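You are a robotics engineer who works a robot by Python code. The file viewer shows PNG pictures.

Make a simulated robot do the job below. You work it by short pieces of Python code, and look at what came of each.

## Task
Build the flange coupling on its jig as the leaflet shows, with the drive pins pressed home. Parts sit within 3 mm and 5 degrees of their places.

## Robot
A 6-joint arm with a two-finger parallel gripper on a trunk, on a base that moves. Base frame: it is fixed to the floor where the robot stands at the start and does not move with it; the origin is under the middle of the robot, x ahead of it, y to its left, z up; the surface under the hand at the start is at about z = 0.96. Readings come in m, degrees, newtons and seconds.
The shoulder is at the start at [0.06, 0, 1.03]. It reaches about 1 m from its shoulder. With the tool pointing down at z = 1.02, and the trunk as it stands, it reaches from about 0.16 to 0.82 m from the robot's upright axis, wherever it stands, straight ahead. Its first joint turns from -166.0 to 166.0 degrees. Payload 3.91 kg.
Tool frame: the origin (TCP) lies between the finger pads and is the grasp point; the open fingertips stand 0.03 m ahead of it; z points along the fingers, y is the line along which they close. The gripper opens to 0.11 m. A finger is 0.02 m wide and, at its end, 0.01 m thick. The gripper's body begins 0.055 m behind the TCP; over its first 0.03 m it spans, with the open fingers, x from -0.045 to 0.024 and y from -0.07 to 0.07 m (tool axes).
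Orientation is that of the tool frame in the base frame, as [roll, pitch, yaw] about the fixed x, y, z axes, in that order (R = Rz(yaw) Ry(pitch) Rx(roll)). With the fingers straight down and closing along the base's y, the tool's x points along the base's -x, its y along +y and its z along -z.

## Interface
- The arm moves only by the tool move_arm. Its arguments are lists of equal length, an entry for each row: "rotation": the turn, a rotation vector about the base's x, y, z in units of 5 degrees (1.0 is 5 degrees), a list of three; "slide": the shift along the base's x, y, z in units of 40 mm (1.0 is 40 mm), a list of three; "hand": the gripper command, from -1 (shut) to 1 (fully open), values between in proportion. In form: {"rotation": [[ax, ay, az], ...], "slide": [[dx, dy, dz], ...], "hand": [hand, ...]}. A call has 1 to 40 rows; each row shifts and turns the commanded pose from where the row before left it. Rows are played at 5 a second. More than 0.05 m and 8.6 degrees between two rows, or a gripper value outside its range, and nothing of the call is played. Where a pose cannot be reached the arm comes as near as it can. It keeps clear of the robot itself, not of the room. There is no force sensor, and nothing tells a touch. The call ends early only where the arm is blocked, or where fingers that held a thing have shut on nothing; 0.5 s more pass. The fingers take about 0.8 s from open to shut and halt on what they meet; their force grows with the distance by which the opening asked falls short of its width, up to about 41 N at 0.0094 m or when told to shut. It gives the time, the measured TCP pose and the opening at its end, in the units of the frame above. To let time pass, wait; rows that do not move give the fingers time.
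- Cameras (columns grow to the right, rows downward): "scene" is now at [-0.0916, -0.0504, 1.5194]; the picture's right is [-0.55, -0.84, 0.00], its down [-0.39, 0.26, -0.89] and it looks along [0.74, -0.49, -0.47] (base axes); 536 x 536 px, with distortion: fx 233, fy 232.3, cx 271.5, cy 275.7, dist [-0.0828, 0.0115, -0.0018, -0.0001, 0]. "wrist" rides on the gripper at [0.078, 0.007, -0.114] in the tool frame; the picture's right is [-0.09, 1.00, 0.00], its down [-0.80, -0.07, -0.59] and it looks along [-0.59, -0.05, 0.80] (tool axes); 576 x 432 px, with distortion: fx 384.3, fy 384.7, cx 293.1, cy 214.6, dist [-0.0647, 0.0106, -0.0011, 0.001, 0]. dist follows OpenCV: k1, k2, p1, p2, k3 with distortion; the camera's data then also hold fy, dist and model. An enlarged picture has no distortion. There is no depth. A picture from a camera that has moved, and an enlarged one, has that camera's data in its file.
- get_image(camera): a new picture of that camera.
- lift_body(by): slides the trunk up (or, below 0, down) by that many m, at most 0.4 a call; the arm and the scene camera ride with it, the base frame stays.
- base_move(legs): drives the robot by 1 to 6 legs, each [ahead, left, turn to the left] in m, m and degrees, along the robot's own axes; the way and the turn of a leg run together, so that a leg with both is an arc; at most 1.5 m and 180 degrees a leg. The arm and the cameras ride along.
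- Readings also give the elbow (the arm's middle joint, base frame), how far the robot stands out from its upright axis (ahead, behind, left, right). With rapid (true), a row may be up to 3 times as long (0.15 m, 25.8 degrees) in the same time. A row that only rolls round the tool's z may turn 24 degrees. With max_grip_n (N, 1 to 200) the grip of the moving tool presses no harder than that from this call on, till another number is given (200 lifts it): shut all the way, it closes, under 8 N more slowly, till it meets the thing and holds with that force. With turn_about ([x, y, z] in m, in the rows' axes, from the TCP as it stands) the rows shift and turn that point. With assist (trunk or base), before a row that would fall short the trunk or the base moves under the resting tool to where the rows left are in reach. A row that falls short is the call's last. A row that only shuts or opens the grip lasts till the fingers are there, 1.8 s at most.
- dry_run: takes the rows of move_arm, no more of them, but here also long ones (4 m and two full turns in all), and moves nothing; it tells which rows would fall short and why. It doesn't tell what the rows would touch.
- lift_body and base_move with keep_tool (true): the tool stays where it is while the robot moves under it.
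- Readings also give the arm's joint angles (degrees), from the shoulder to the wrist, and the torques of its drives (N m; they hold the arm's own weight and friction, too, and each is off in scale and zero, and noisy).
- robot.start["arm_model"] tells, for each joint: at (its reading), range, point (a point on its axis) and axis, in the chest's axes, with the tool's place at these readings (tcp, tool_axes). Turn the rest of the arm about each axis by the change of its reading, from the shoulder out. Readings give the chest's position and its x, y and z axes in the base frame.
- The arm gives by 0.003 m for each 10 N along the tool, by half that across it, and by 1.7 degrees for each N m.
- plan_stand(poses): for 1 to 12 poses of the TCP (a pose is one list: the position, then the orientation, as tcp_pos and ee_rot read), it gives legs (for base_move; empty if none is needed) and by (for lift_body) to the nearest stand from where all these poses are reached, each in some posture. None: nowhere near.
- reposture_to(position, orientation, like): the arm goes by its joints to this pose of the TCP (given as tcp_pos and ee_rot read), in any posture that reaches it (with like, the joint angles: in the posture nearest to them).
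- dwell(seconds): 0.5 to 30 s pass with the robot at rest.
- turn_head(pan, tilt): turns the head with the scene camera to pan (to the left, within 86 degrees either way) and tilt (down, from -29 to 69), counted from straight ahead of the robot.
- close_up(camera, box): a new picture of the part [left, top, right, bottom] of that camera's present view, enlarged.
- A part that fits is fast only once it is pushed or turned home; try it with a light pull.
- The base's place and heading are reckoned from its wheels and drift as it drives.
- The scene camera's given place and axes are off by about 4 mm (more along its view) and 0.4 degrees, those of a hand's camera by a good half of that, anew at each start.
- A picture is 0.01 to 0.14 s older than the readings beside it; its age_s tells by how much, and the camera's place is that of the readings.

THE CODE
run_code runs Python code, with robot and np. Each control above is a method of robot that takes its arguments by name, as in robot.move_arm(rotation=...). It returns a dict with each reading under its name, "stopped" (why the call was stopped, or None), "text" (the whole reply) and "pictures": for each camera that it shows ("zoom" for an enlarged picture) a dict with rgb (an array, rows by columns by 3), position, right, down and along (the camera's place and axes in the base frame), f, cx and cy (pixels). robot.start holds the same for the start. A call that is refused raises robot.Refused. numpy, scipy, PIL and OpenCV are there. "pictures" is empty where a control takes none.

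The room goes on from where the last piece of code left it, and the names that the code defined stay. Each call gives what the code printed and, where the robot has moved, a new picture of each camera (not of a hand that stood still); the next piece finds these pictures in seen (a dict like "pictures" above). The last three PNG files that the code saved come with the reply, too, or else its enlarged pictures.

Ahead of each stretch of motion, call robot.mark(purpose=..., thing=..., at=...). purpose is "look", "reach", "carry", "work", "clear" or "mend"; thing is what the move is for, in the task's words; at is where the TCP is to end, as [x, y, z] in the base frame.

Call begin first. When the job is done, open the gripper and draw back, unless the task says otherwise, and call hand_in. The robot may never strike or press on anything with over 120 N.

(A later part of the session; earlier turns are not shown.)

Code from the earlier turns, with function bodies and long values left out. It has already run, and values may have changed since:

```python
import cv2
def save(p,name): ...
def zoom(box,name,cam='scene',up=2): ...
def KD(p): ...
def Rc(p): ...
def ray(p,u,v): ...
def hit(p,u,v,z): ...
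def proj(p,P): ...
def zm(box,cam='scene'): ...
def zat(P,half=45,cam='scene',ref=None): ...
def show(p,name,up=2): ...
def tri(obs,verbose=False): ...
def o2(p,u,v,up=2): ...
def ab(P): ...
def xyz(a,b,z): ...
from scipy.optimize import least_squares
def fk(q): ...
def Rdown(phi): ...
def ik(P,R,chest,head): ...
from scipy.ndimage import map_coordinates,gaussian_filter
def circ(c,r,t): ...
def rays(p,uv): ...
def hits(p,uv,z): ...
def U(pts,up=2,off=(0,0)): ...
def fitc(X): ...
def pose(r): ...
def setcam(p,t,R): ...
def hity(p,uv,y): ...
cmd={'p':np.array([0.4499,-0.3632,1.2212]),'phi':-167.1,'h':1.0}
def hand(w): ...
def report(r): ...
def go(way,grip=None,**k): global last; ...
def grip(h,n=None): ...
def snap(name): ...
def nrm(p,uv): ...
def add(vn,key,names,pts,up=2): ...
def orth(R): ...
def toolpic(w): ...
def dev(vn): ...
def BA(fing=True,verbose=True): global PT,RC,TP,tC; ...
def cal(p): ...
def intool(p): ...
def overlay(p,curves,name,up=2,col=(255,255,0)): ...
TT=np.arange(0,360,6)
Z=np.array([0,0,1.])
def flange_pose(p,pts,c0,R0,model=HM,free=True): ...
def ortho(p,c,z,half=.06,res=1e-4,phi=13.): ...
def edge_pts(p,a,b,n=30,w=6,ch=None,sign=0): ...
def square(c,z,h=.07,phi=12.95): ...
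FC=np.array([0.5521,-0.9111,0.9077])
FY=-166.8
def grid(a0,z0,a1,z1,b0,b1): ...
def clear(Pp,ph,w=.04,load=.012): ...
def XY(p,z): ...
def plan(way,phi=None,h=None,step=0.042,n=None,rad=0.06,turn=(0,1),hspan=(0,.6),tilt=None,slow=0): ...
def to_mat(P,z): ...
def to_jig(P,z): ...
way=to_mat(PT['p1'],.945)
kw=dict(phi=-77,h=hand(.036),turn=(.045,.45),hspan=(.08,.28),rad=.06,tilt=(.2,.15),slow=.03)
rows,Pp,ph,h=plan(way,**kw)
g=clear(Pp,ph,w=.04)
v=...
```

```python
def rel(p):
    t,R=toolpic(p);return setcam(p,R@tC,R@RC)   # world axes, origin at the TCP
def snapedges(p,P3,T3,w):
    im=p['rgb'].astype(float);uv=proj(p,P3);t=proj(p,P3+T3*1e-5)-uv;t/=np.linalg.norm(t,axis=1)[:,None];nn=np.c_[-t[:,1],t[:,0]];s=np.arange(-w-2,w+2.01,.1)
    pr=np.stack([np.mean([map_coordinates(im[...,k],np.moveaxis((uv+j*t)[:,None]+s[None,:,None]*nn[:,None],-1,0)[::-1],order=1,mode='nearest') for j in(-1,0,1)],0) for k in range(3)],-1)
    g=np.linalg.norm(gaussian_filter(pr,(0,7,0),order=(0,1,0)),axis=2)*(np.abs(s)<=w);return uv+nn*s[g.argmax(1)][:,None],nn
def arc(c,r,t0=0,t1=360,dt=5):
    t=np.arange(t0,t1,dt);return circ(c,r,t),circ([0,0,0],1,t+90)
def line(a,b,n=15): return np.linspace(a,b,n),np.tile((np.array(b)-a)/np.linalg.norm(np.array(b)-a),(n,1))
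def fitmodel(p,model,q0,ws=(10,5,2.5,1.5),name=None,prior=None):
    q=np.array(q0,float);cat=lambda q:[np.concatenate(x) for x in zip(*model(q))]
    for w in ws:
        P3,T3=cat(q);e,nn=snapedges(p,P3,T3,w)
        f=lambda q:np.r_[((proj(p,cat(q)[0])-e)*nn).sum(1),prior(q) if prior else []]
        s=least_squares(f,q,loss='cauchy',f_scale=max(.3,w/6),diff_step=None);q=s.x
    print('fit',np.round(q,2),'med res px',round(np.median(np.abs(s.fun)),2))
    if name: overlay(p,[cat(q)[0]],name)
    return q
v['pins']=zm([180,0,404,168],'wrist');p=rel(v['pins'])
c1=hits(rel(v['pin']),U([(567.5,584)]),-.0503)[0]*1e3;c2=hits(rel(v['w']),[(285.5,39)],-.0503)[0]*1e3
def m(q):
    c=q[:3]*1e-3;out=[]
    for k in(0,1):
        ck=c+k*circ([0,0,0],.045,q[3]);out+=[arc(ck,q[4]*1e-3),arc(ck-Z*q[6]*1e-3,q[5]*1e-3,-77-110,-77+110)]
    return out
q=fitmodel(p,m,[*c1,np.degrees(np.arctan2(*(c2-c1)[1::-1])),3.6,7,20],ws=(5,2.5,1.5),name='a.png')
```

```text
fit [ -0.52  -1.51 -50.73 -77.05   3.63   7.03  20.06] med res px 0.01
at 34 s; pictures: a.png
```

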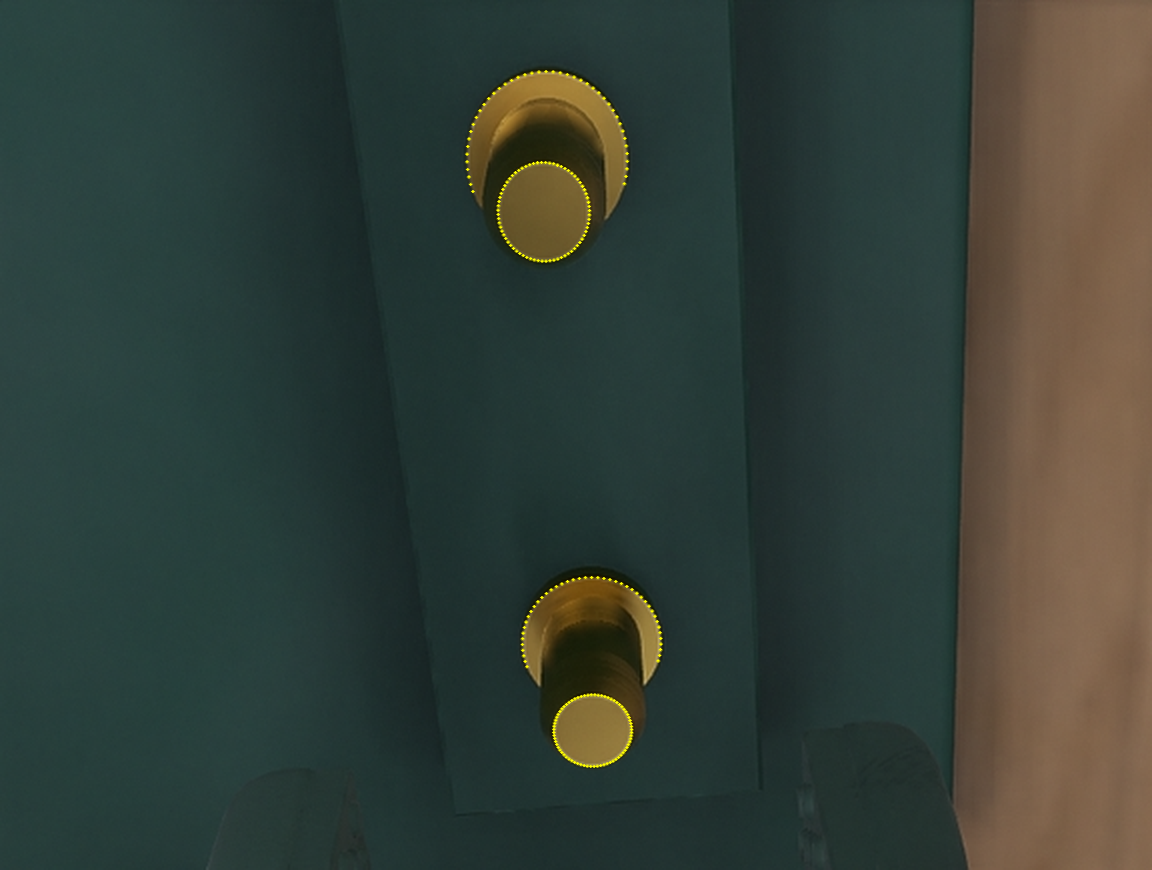

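```python
PIN=[cmd['p']+q[:3]*1e-3+k*circ([0,0,0],.045,q[3]) for k in range(3)]
go([PIN[0]+Z*.011],step=.014);grip(-1)
v=snap('v8');dev('v8');PB=[235,115,355,205];v['pin']=zm(PB,'wrist');show(v['pin'],'a.png')
```

```text
t 34.8 tcp [0.537, -0.3228, 0.9043] d mm [ 0.4 -0.8 -1. ] [-180.0, 0.2, -77.1] w 0.0359 stop None
   q [-14.2, 55.6, 0.0, 80.8, 0.1, 43.4, -75.7] tq [-0.02, -27.01, -0.1, -5.58, -0.8, -0.02, 0.02] trunk 0.003
t 35.6 tcp [0.5373, -0.3225, 0.9056] d mm [ 0.7 -0.5  0.3] [-180.0, 0.2, -77.1] w 0.0085 stop None
   q [-14.3, 55.6, 0.0, 80.7, 0.1, 43.6, -75.7] tq [-0.55, -25.69, 0.53, -5.78, -0.71, -0.01, 0.05] trunk 0.003
v8 pic-cmd mm [ 0.9   0.13 -0.1 ] rot [ 0.12  0.01 -0.24]
at 36 s; pictures: scene, wrist, a.png
```

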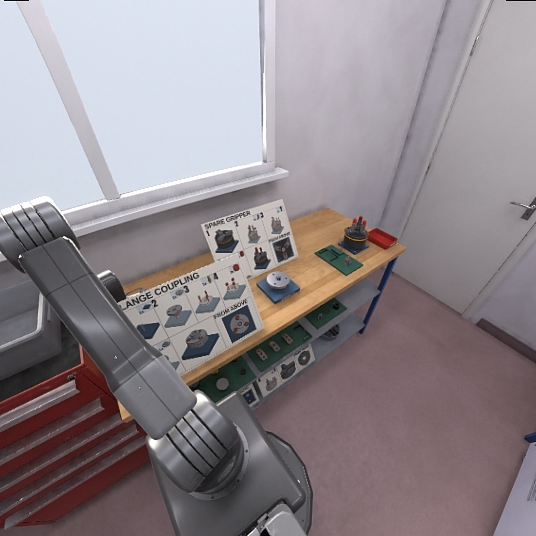

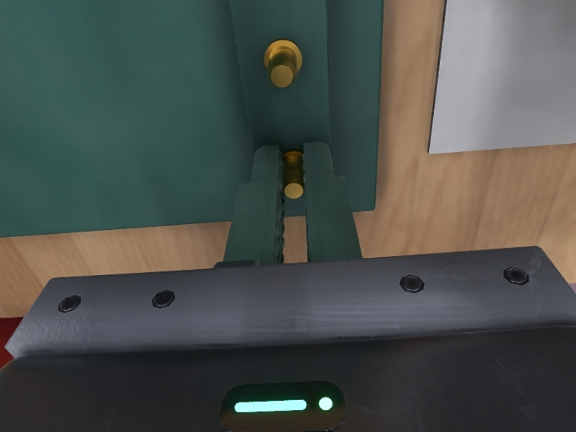

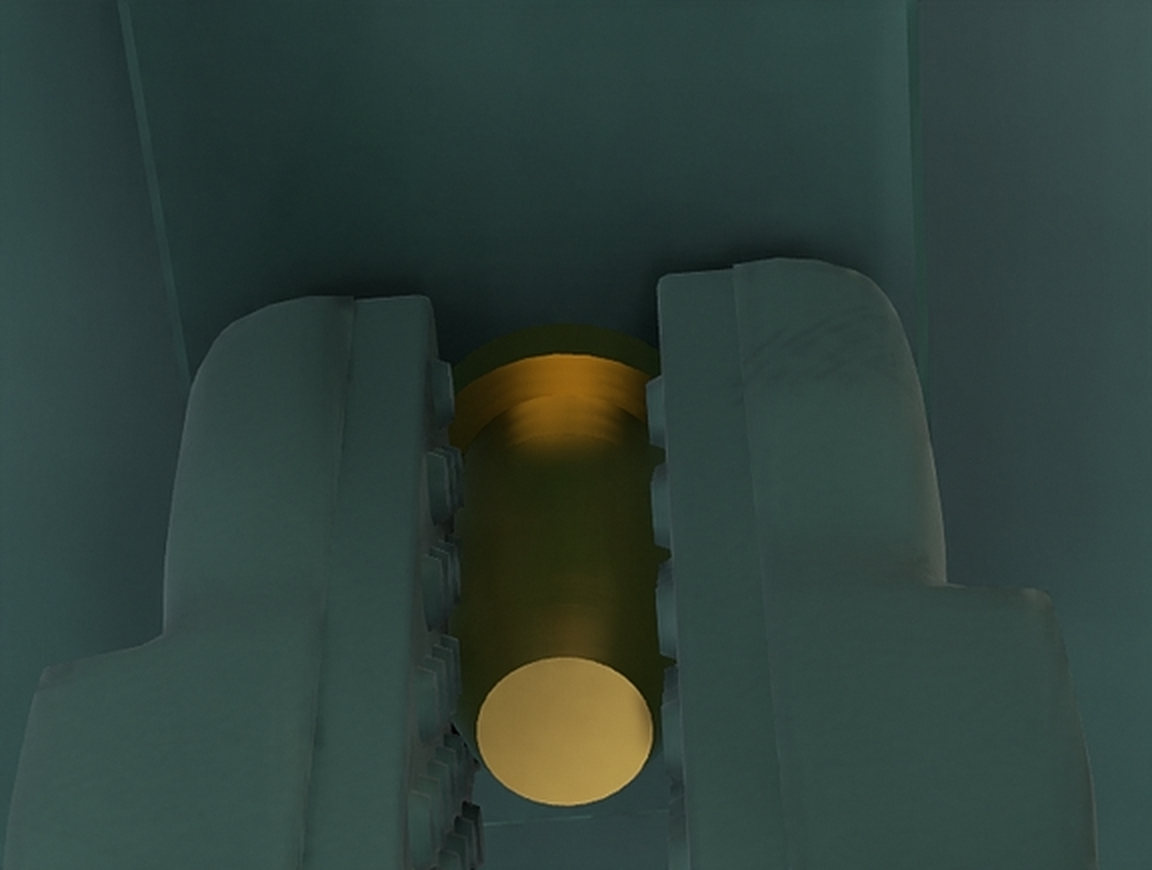

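```python
def pin_in_hand(pz,name=None,zfix=None):
    p=intool(pz)
    def m(q):
        c=q[:3]*1e-3;d=np.array([q[3],q[4],20.05])*1e-3
        return [arc(c,.00362),arc(c+d,.00702,-32,33,2),arc(c+d*23/20,.00702,-30,31,3)]
    return fitmodel(p,m,[0,0,11,0,0],ws=(8,4,2,1.5),name=name,prior=(lambda q:[(q[2]-zfix)*100]) if zfix else None)
qh=pin_in_hand(v['pin'],'b.png')
pz=zm([235,30,331,102],'wrist');c2=circ([0,0,-.011],.045,-77)*1e3
qq=fitmodel(rel(pz),lambda q:[arc(q*1e-3,.00362),arc(q*1e-3-Z*.02005,.00702,-187,33)],c2)
HO=circ(FC,.035,FY+np.array([180,60,-60]))
way=to_jig(HO[0],.962);kw=dict(slow=.03)
rows,Pp,ph,h=plan(way,**kw);g=clear(Pp,ph,w=.01)
if g[0]>.02 and g[1]>.065:
    robot.mark(purpose='carry',thing='drive pin',at=XY(HO[0],.942).tolist())
    go(way,**kw);v=snap('v9');dev('v9');v['pin']=zm(PB,'wrist');pin_in_hand(v['pin'],'a.png')
    v['sj']=zm([234,230,323,319]);show(v['sj']['rgb'][170:386,150:366],'c.png',5)
```

```text
fit [-1.73 -0.08 12.15  1.44  0.25] med res px 0.1
fit [ 10.02 -44.53  -9.13] med res px 0.82
rows 26 hand gap 0.025 at 5 forearm axis gap 0.071 at 0
t 41.9 tcp [0.5856, -0.9032, 0.9619] d mm [-0.6 -0.1 -0.1] [-180.0, 0.2, -77.1] w 0.0084 stop None
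   q [42.5, 64.1, 0.0, 48.8, 0.1, 67.0, -132.4] tq [-0.33, -32.53, -0.02, -8.48, -0.95, 0.06, -0.04] trunk 0.003
v9 pic-cmd mm [-1.49  0.33  0.75] rot [ 0.1   0.05 -0.22]
fit [-1.76 -0.01 12.25  1.46  0.16] med res px 0.1
at 42 s; pictures: scene, wrist, b.png, a.png, c.png
```

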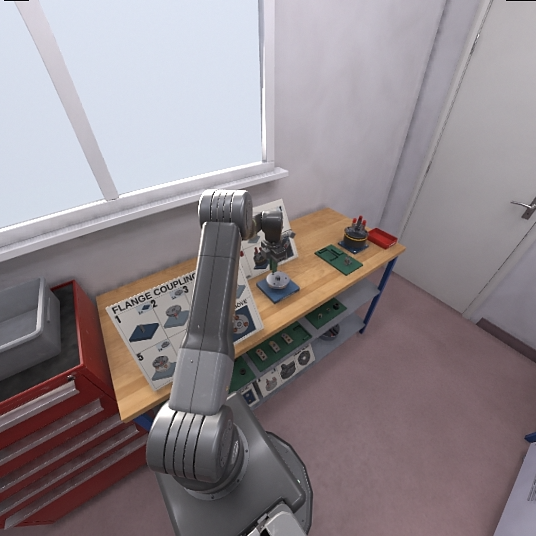

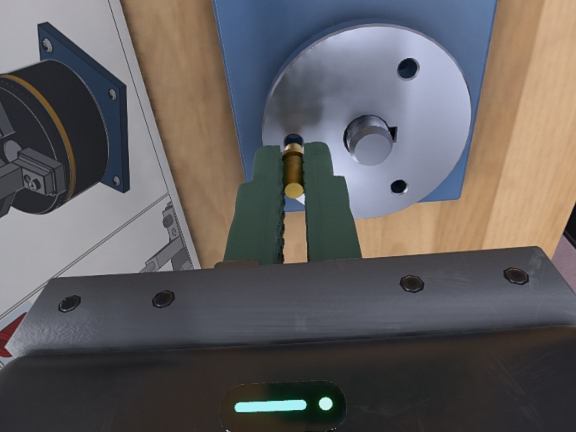

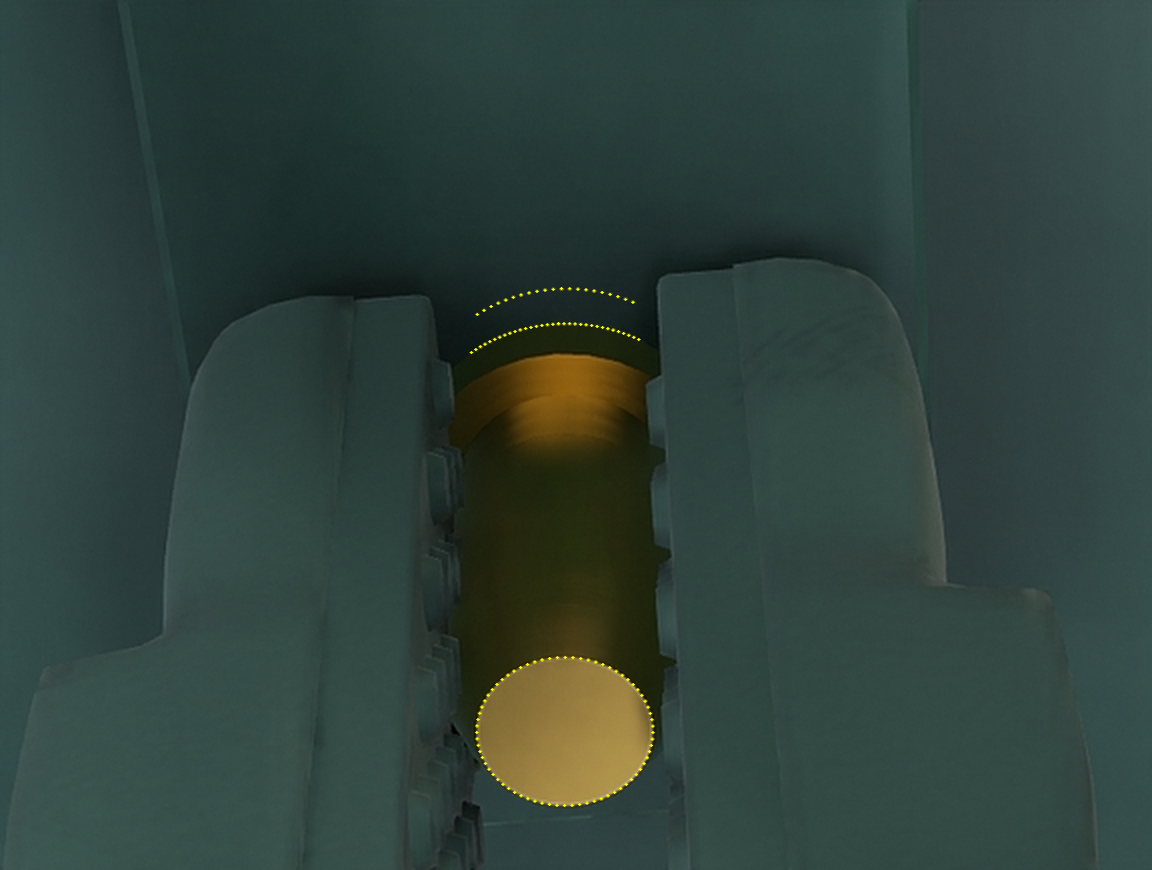

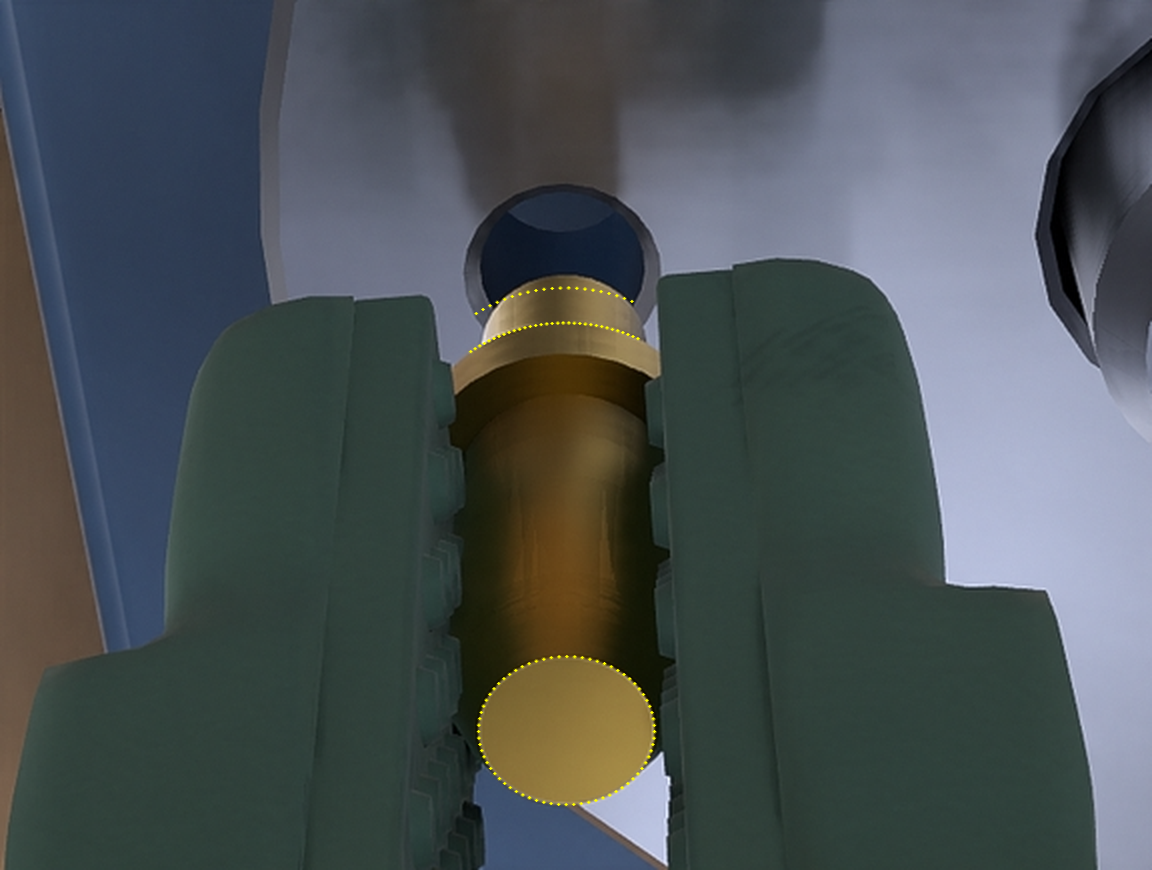

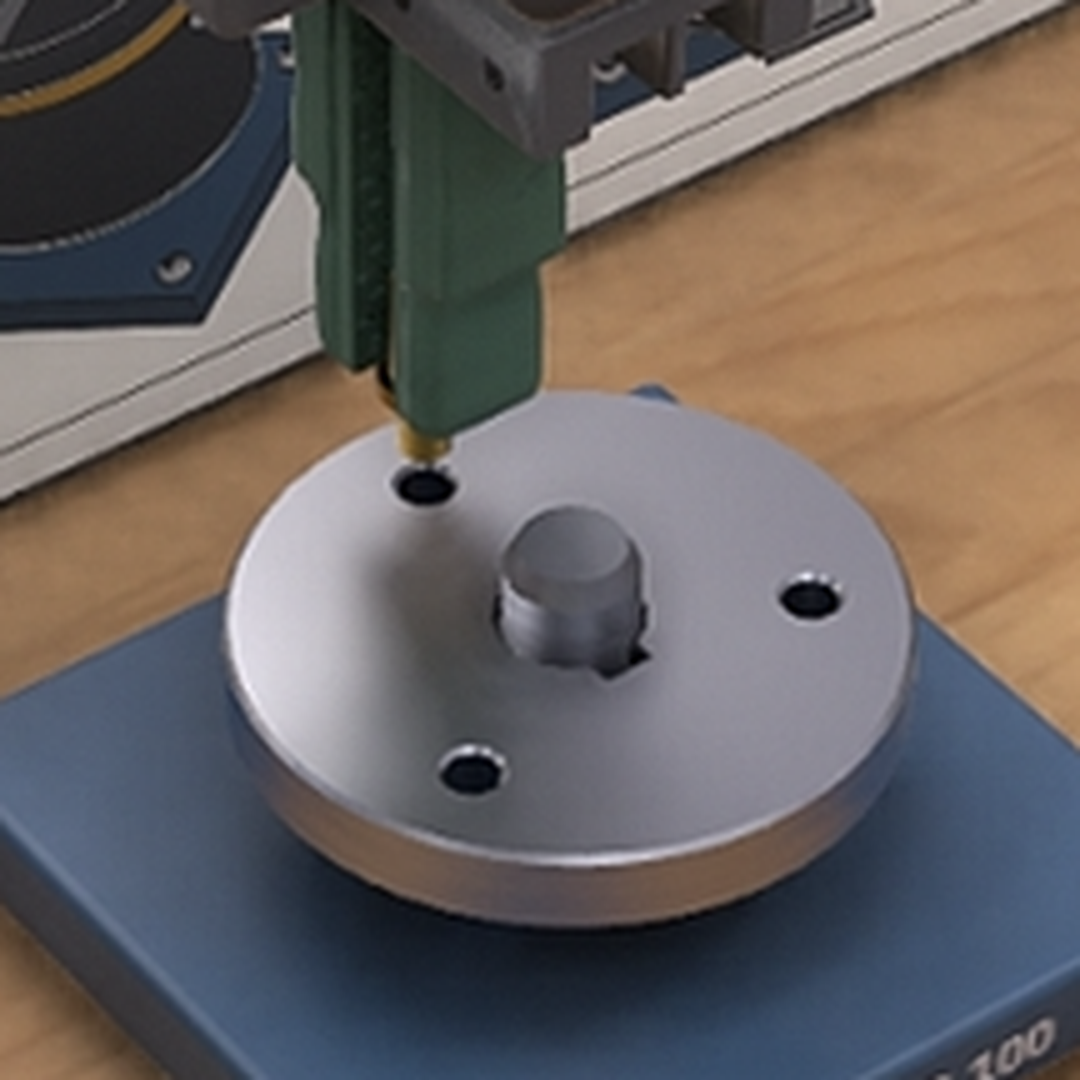

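```python
def gold_top(pz,near):
    im=pz['rgb'].astype(float);u,w=[int(round(x)) for x in near];col=im[w-3:w+4,u-3:u+4].mean((0,1))
    mk=(np.linalg.norm(gaussian_filter(im,(1,1,0))-col,axis=2)<40).astype('u1');mk=cv2.morphologyEx(mk,cv2.MORPH_OPEN,np.ones((5,5),'u1'))
    n,lab,st,ce=cv2.connectedComponentsWithStats(mk);return ce[lab[w,u]]
def pin_in_hand(pz,name=None,zfix=None):
    p=intool(pz);c0=hits(p,[gold_top(pz,proj(p,[0,0,.011])[0])],.011)[0]*1e3
    def m(q):
        c=q[:3]*1e-3;d=np.array([q[3],q[4],20.05])*1e-3
        return [arc(c,.00362),arc(c+d,.00702,-32,33,2),arc(c+d*23/20,.00702,-30,31,3)]
    return fitmodel(p,m,[*c0,0,0],ws=(5,3,2,1.5),name=name,prior=(lambda q:[(q[2]-zfix)*3]*30) if zfix else None)
c2=hits(rel(pz),[gold_top(pz,proj(rel(pz),circ([0,0,-.011],.045,-77))[0])],-.011)[0]*1e3
qq=fitmodel(rel(pz),lambda q:[arc(q*1e-3,.00362),arc(q*1e-3-Z*.02005,.00702,-187,33)],c2,ws=(5,3,1.5));print(c2,circ([0,0,-.011],.045,-77.05))
pin_in_hand(v['pin']);qh=pin_in_hand(v['pin'],'a.png',11)
def fit_flange(v,tgt,skip=(),name='b.png'):
    ref=rel(v['w']);c0=FC-v['cmd']['p'];v['fl']=zat(c0,130,'wrist',ref);p=rel(v['fl']);ph=v['cmd']['phi']
    def m(q):
        c=q[:3]*1e-3;H=circ(c,.035,q[3]+np.array([180,60,-60]));out=[]
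        for k in range(3):
            if k in skip: continue
            out.append(arc(H[k],q[4]*1e-3,ph-80,ph+80) if k==tgt else arc(H[k],q[4]*1e-3))
        return out
    return p,m
p,m=fit_flange(v,0);show(p,'b.png')
```

```text
fit [  9.72 -41.68 -12.55] med res px 0.14
[  9.4286 -42.497  -11.    ] [ 0.0101 -0.0439 -0.011 ]
fit [-1.77 -0.01 12.27 -0.05  0.02] med res px 0.1
fit [-0.99  0.05 11.01 -0.19  0.01] med res px 0.18
at 42 s; pictures: a.png, b.png
```

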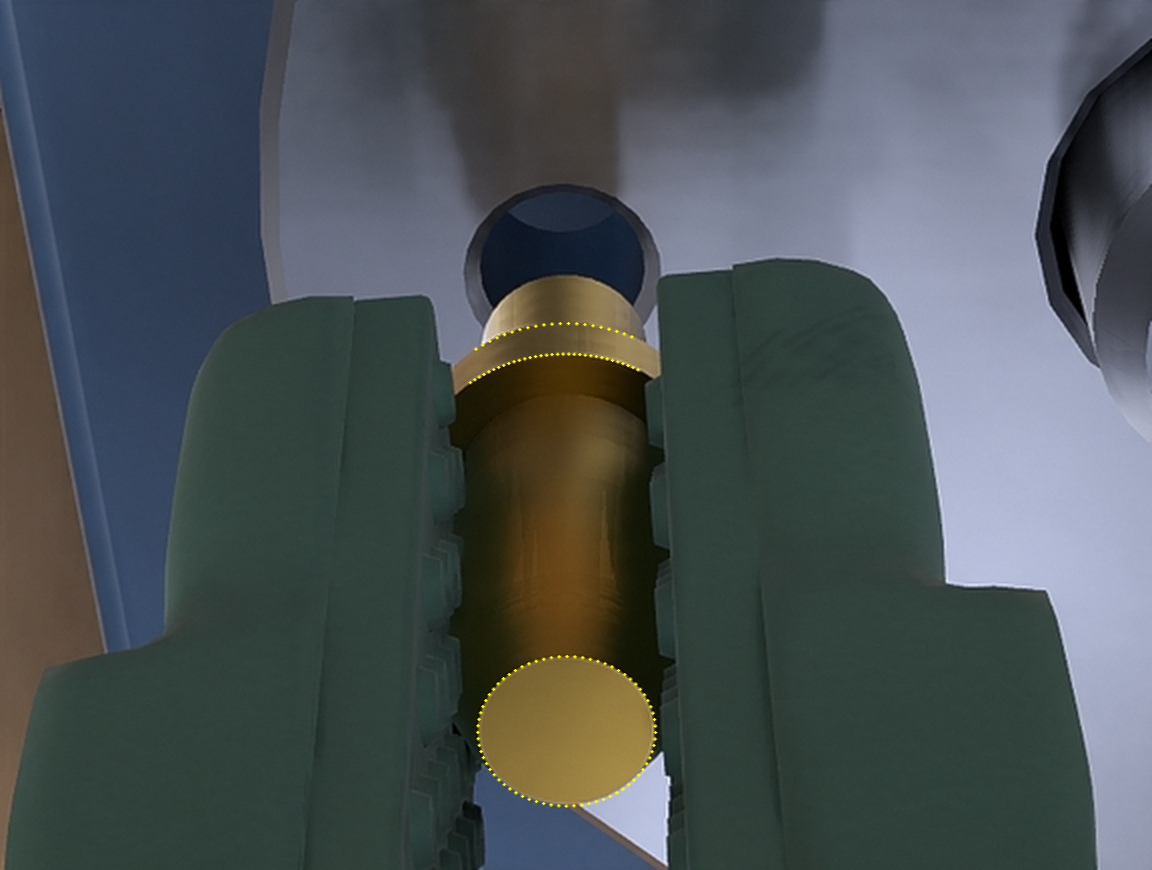

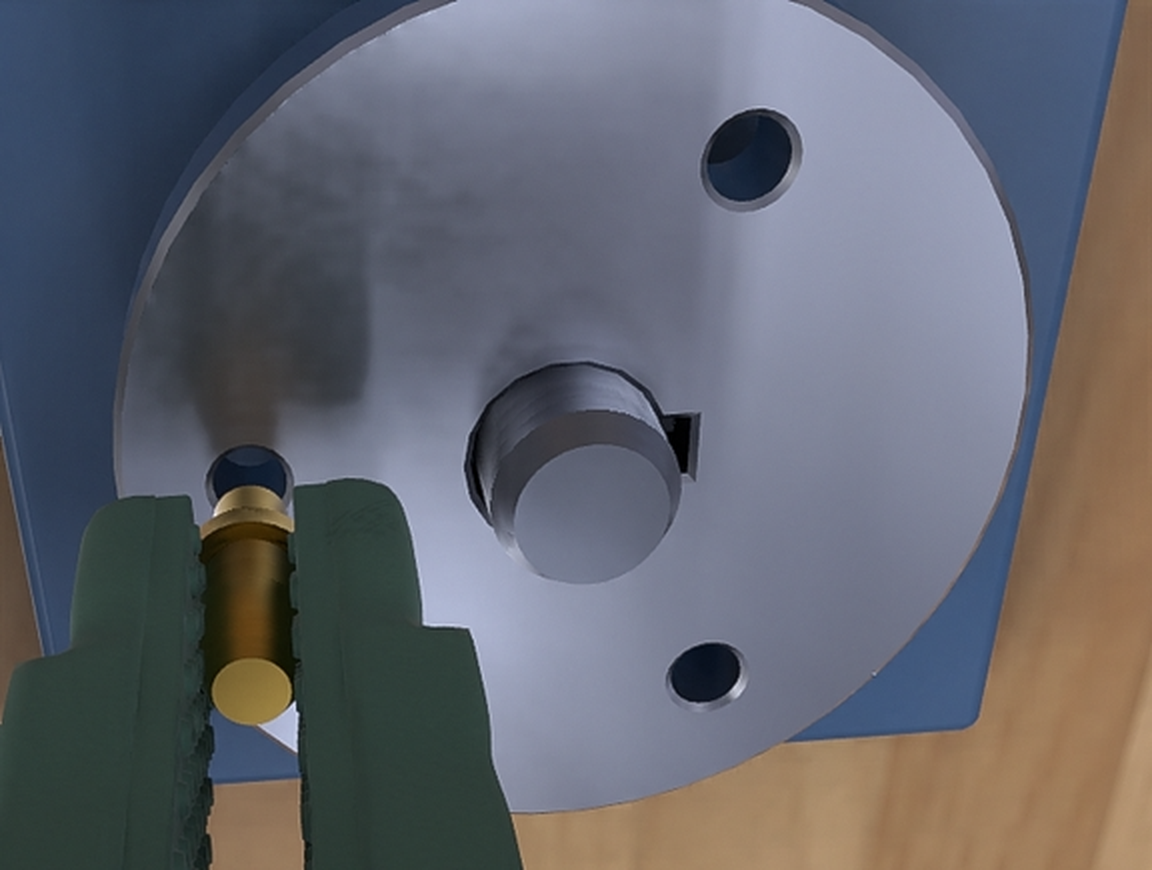

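```python
def flange_rel(obs):
    # obs: list of (picture, hole index, height above face, (u,v) in 2x picture)
    def f(q):
        H=circ(q[:3]*1e-3,.035,q[3]+np.array([180,60,-60]))
        return np.concatenate([(proj(rel(p),(H[k] if k<3 else q[:3]*1e-3)+Z*dz)[0]-U([uv])[0])/p['f']*1e3 for p,k,dz,uv in obs])
    s=least_squares(f,[*(FC-cmd['p'])*1e3,FY]);q=s.x;print('flange rel',np.round(q,2),'abs',cmd['p']+q[:3]*1e-3,'res mrad',np.round(s.fun,2))
    return circ(q[:3]*1e-3,.035,q[3]+np.array([180,60,-60]))
Hh=flange_rel([(v['pin'],0,0,(562.5,274)),(v['fl'],1,0,(751,160)),(v['fl'],2,0,(707.5,677.5))])
qh=pin_in_hand(v['pin'])
def tip(qh,v): return toolpic(v['w'])[1]@(qh[:3]+np.array([qh[3],qh[4],20])*35/20)*1e-3
print('hole',Hh[0]*1e3,'tip',tip(qh,v)*1e3,'diff',(Hh[0]-tip(qh,v))*1e3)
t=tip(qh,v)
overlay(rel(v['pin']),[circ(Hh[0],.005,TT),circ(Hh[0]-Z*.0008,.0042,TT),circ(t,.004,np.arange(-160,10,5))],'a.png')
```

```text
flange rel [ -34.43   -6.41  -54.17 -166.73] abs [ 0.5517 -0.9095  0.9078] res mrad [-0.12  0.1   0.12  0.07 -0.02 -0.19]
fit [-1.77 -0.01 12.27 -0.05  0.02] med res px 0.1
hole [ -0.3676   1.6253 -54.1734] tip [ -0.4623   1.8941 -47.2622] diff [ 0.0947 -0.2688 -6.9112]
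at 42 s; pictures: a.png
```

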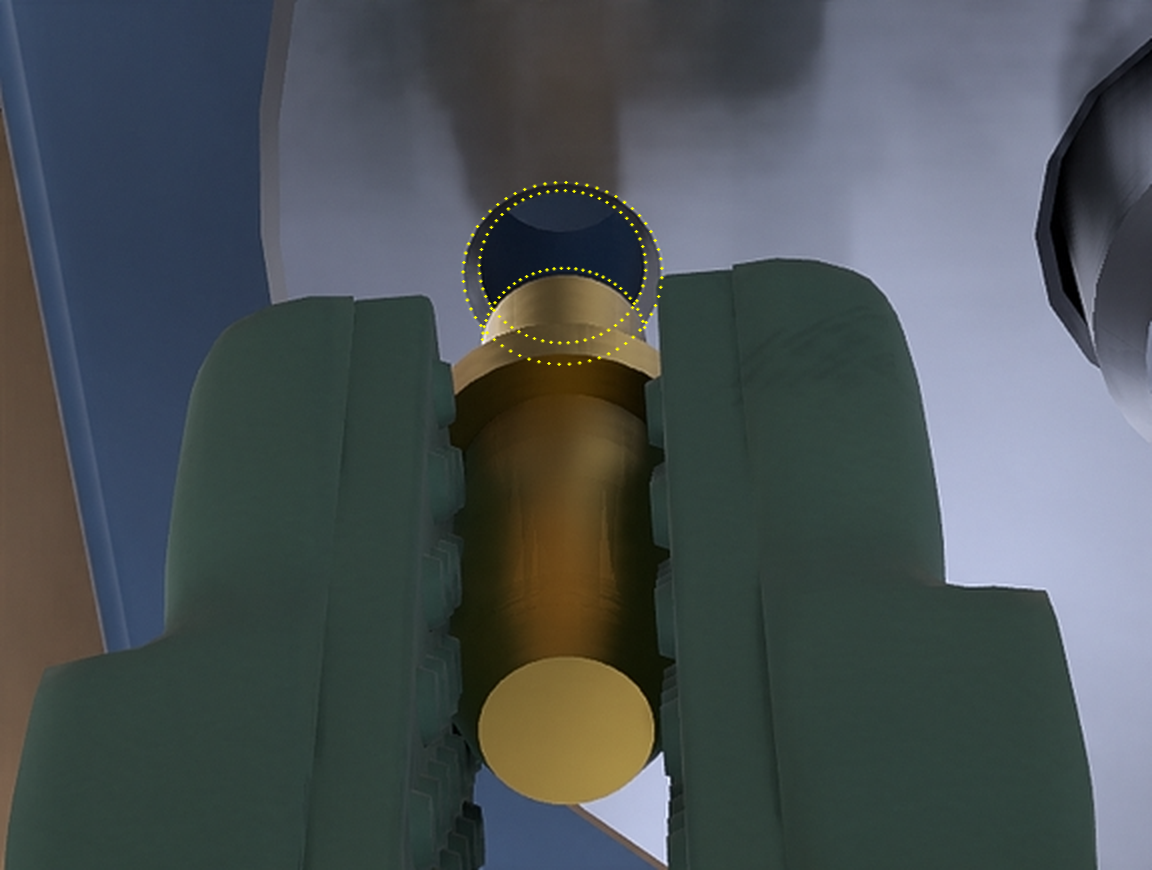

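```python
d=Hh[0]-tip(qh,v);home=cmd['p']+d-Z*.012
go([home+Z*.005],step=.004)
def look(n):
    global v
    v=snap(n);dev(n);v['pin']=zm(PB,'wrist');show(v['pin'],'a.png')
    v['fl']=zat(FC-v['cmd']['p'],130,'wrist',rel(v['w']));show(v['fl'],'b.png')
    v['sj']=zm([234,230,323,319]);show(v['sj']['rgb'][170:386,150:366],'c.png',5)
look('v10');qh=pin_in_hand(v['pin'])
```

```text
t 43.3 tcp [0.585, -0.9043, 0.9499] d mm [-1.3 -0.9  1.8] [179.6, 0.2, -77.1] w 0.0084 stop None
   q [42.4, 65.3, 0.0, 48.7, -0.2, 66.2, -132.2] tq [-2.49, -30.23, 0.34, -7.67, -0.29, -0.7, 0.02] trunk 0.003
v10 pic-cmd mm [-1.48 -0.45  1.66] rot [ 0.07  0.26 -0.33]
fit [-1.82 -0.02 12.36 -0.04  0.02] med res px 0.1
at 43 s; pictures: scene, wrist, a.png, b.png, c.png
```

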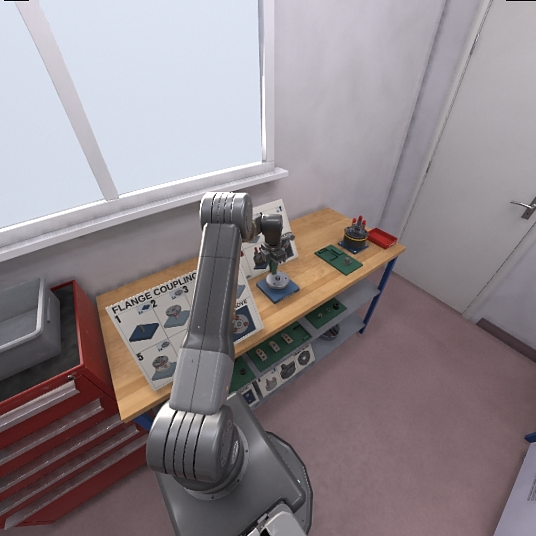

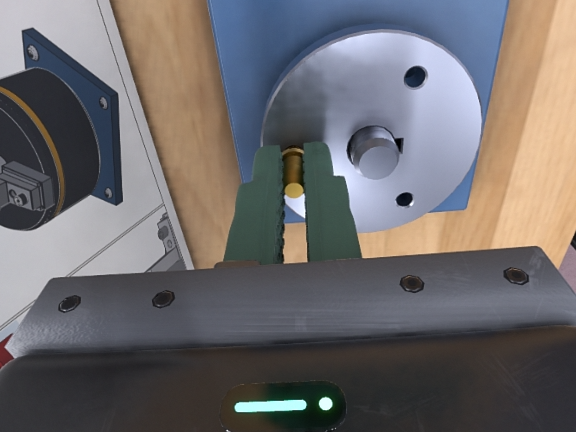

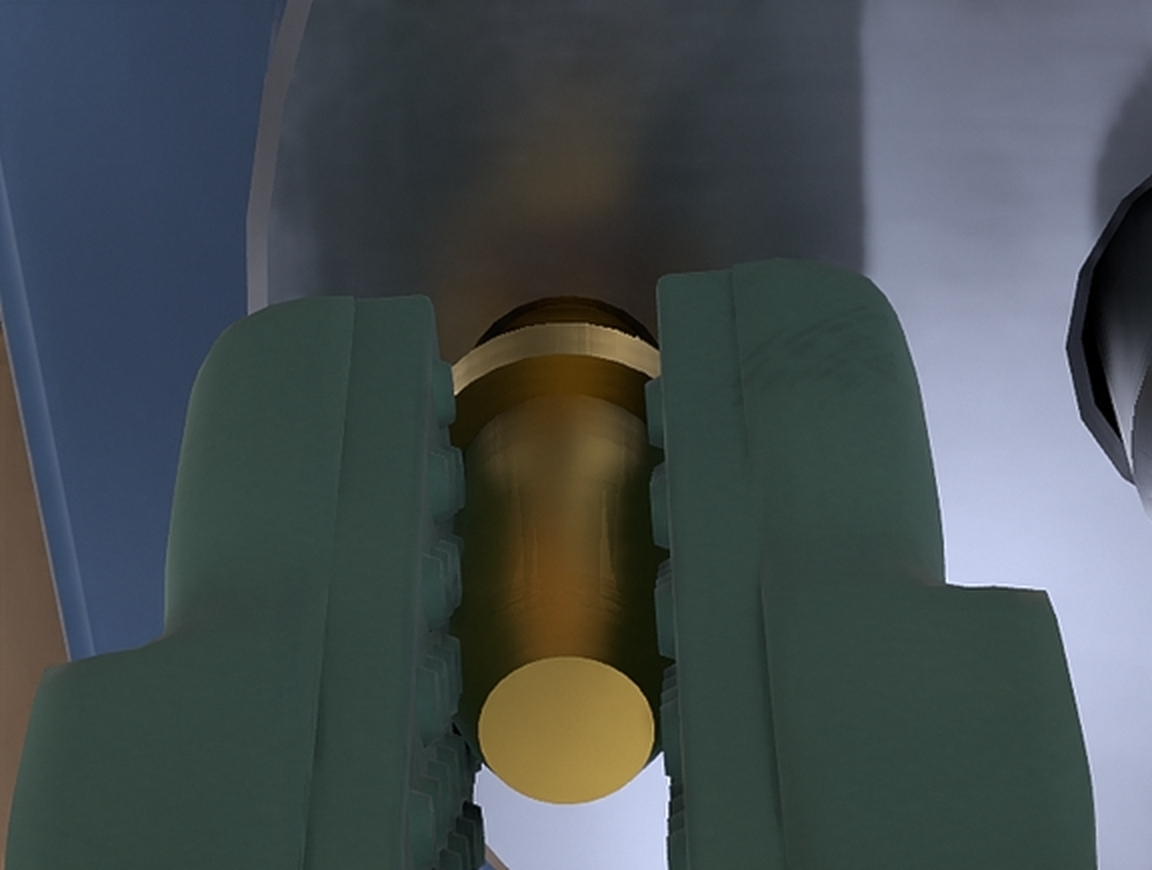

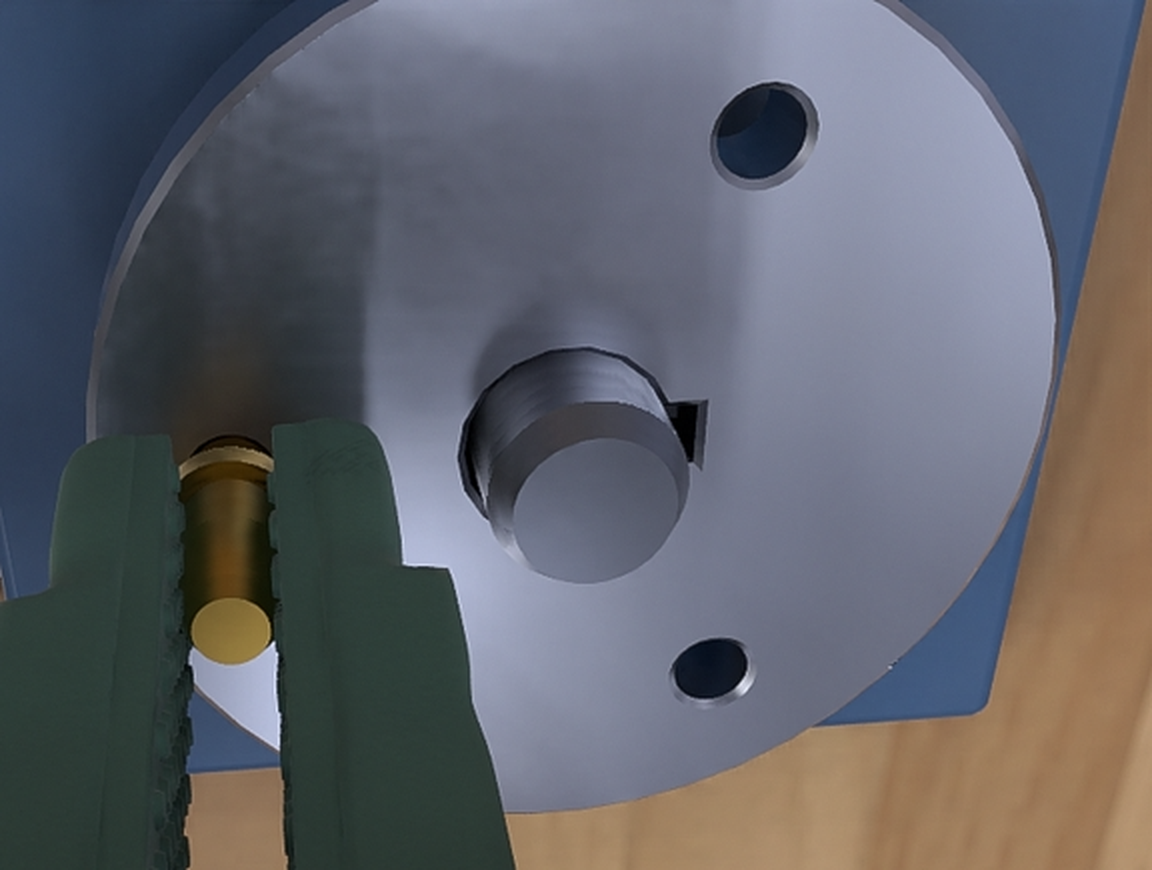

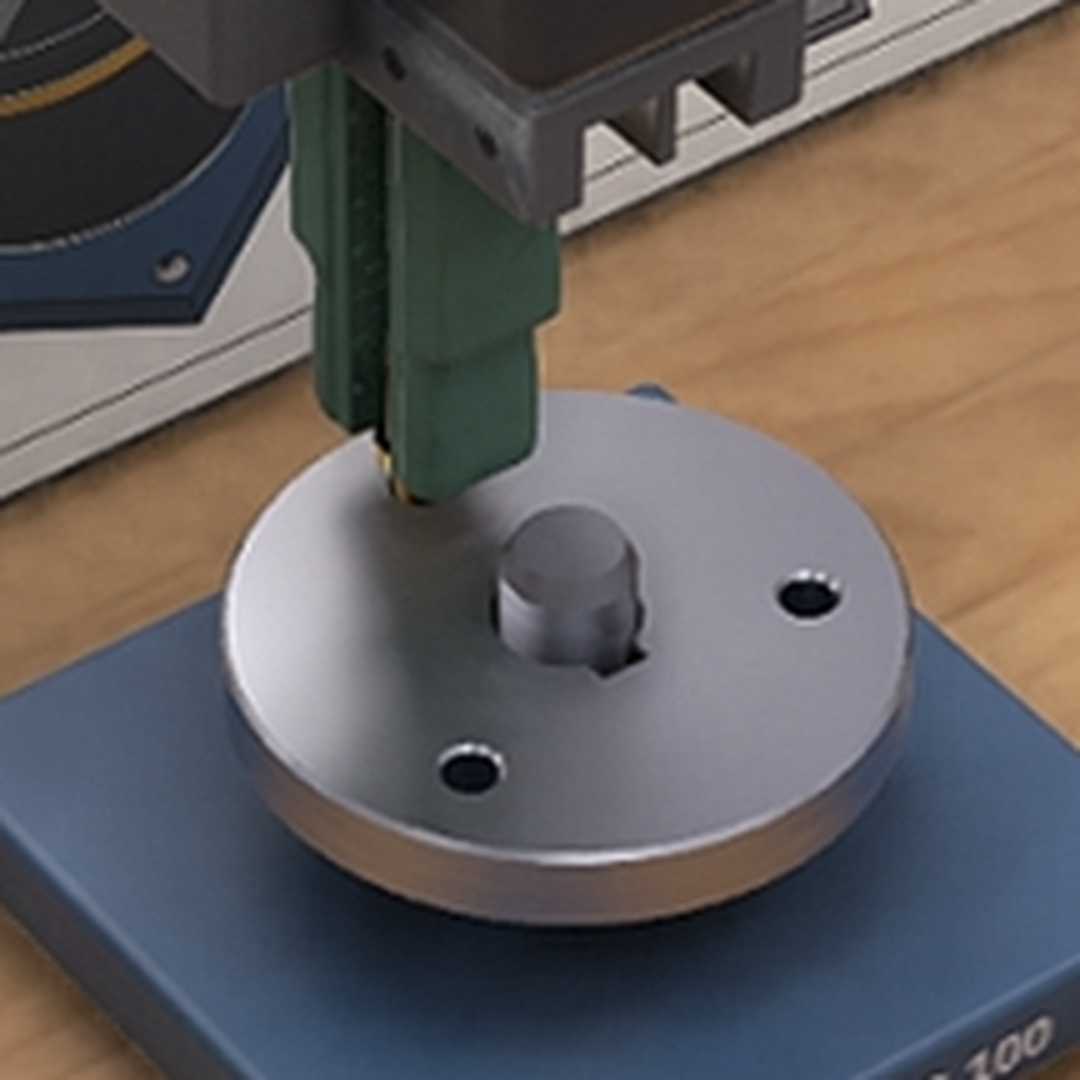

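```python
Hh=flange_rel([(v['fl'],3,.0134,(595.5,510)),(v['fl'],1,0,(764.5,136)),(v['fl'],2,0,(712,673.5))]);print(Hh[0]*1e3)
robot.mark(purpose='work',thing='drive pin',at=home.tolist())
go([home-Z*.010],step=.004)
look('v11');qh=pin_in_hand(v['pin'])
```

```text
flange rel [ -35.12   -6.22  -42.46 -166.8 ] abs [ 0.5512 -0.9096  0.9056] res mrad [-2.34 -0.08  1.17  0.65  1.3  -0.71]
[ -1.0438   1.77   -42.4583]
t 44.5 tcp [0.5858, -0.9038, 0.9429] d mm [-0.5 -0.4  9.8] [179.9, 0.2, -77.2] w 0.0084 stop None
   q [42.5, 66.1, 0.0, 48.4, -0.1, 65.6, -132.3] tq [-0.87, -19.88, -0.02, -3.46, 0.49, -0.79, 0.01] trunk 0.003
v11 pic-cmd mm [ 0.07  0.27 10.63] rot [ 0.08  0.1  -0.34]
fit [-1.78 -0.02 12.3  -0.05  0.01] med res px 0.1
at 45 s; pictures: scene, wrist, a.png, b.png, c.png
```

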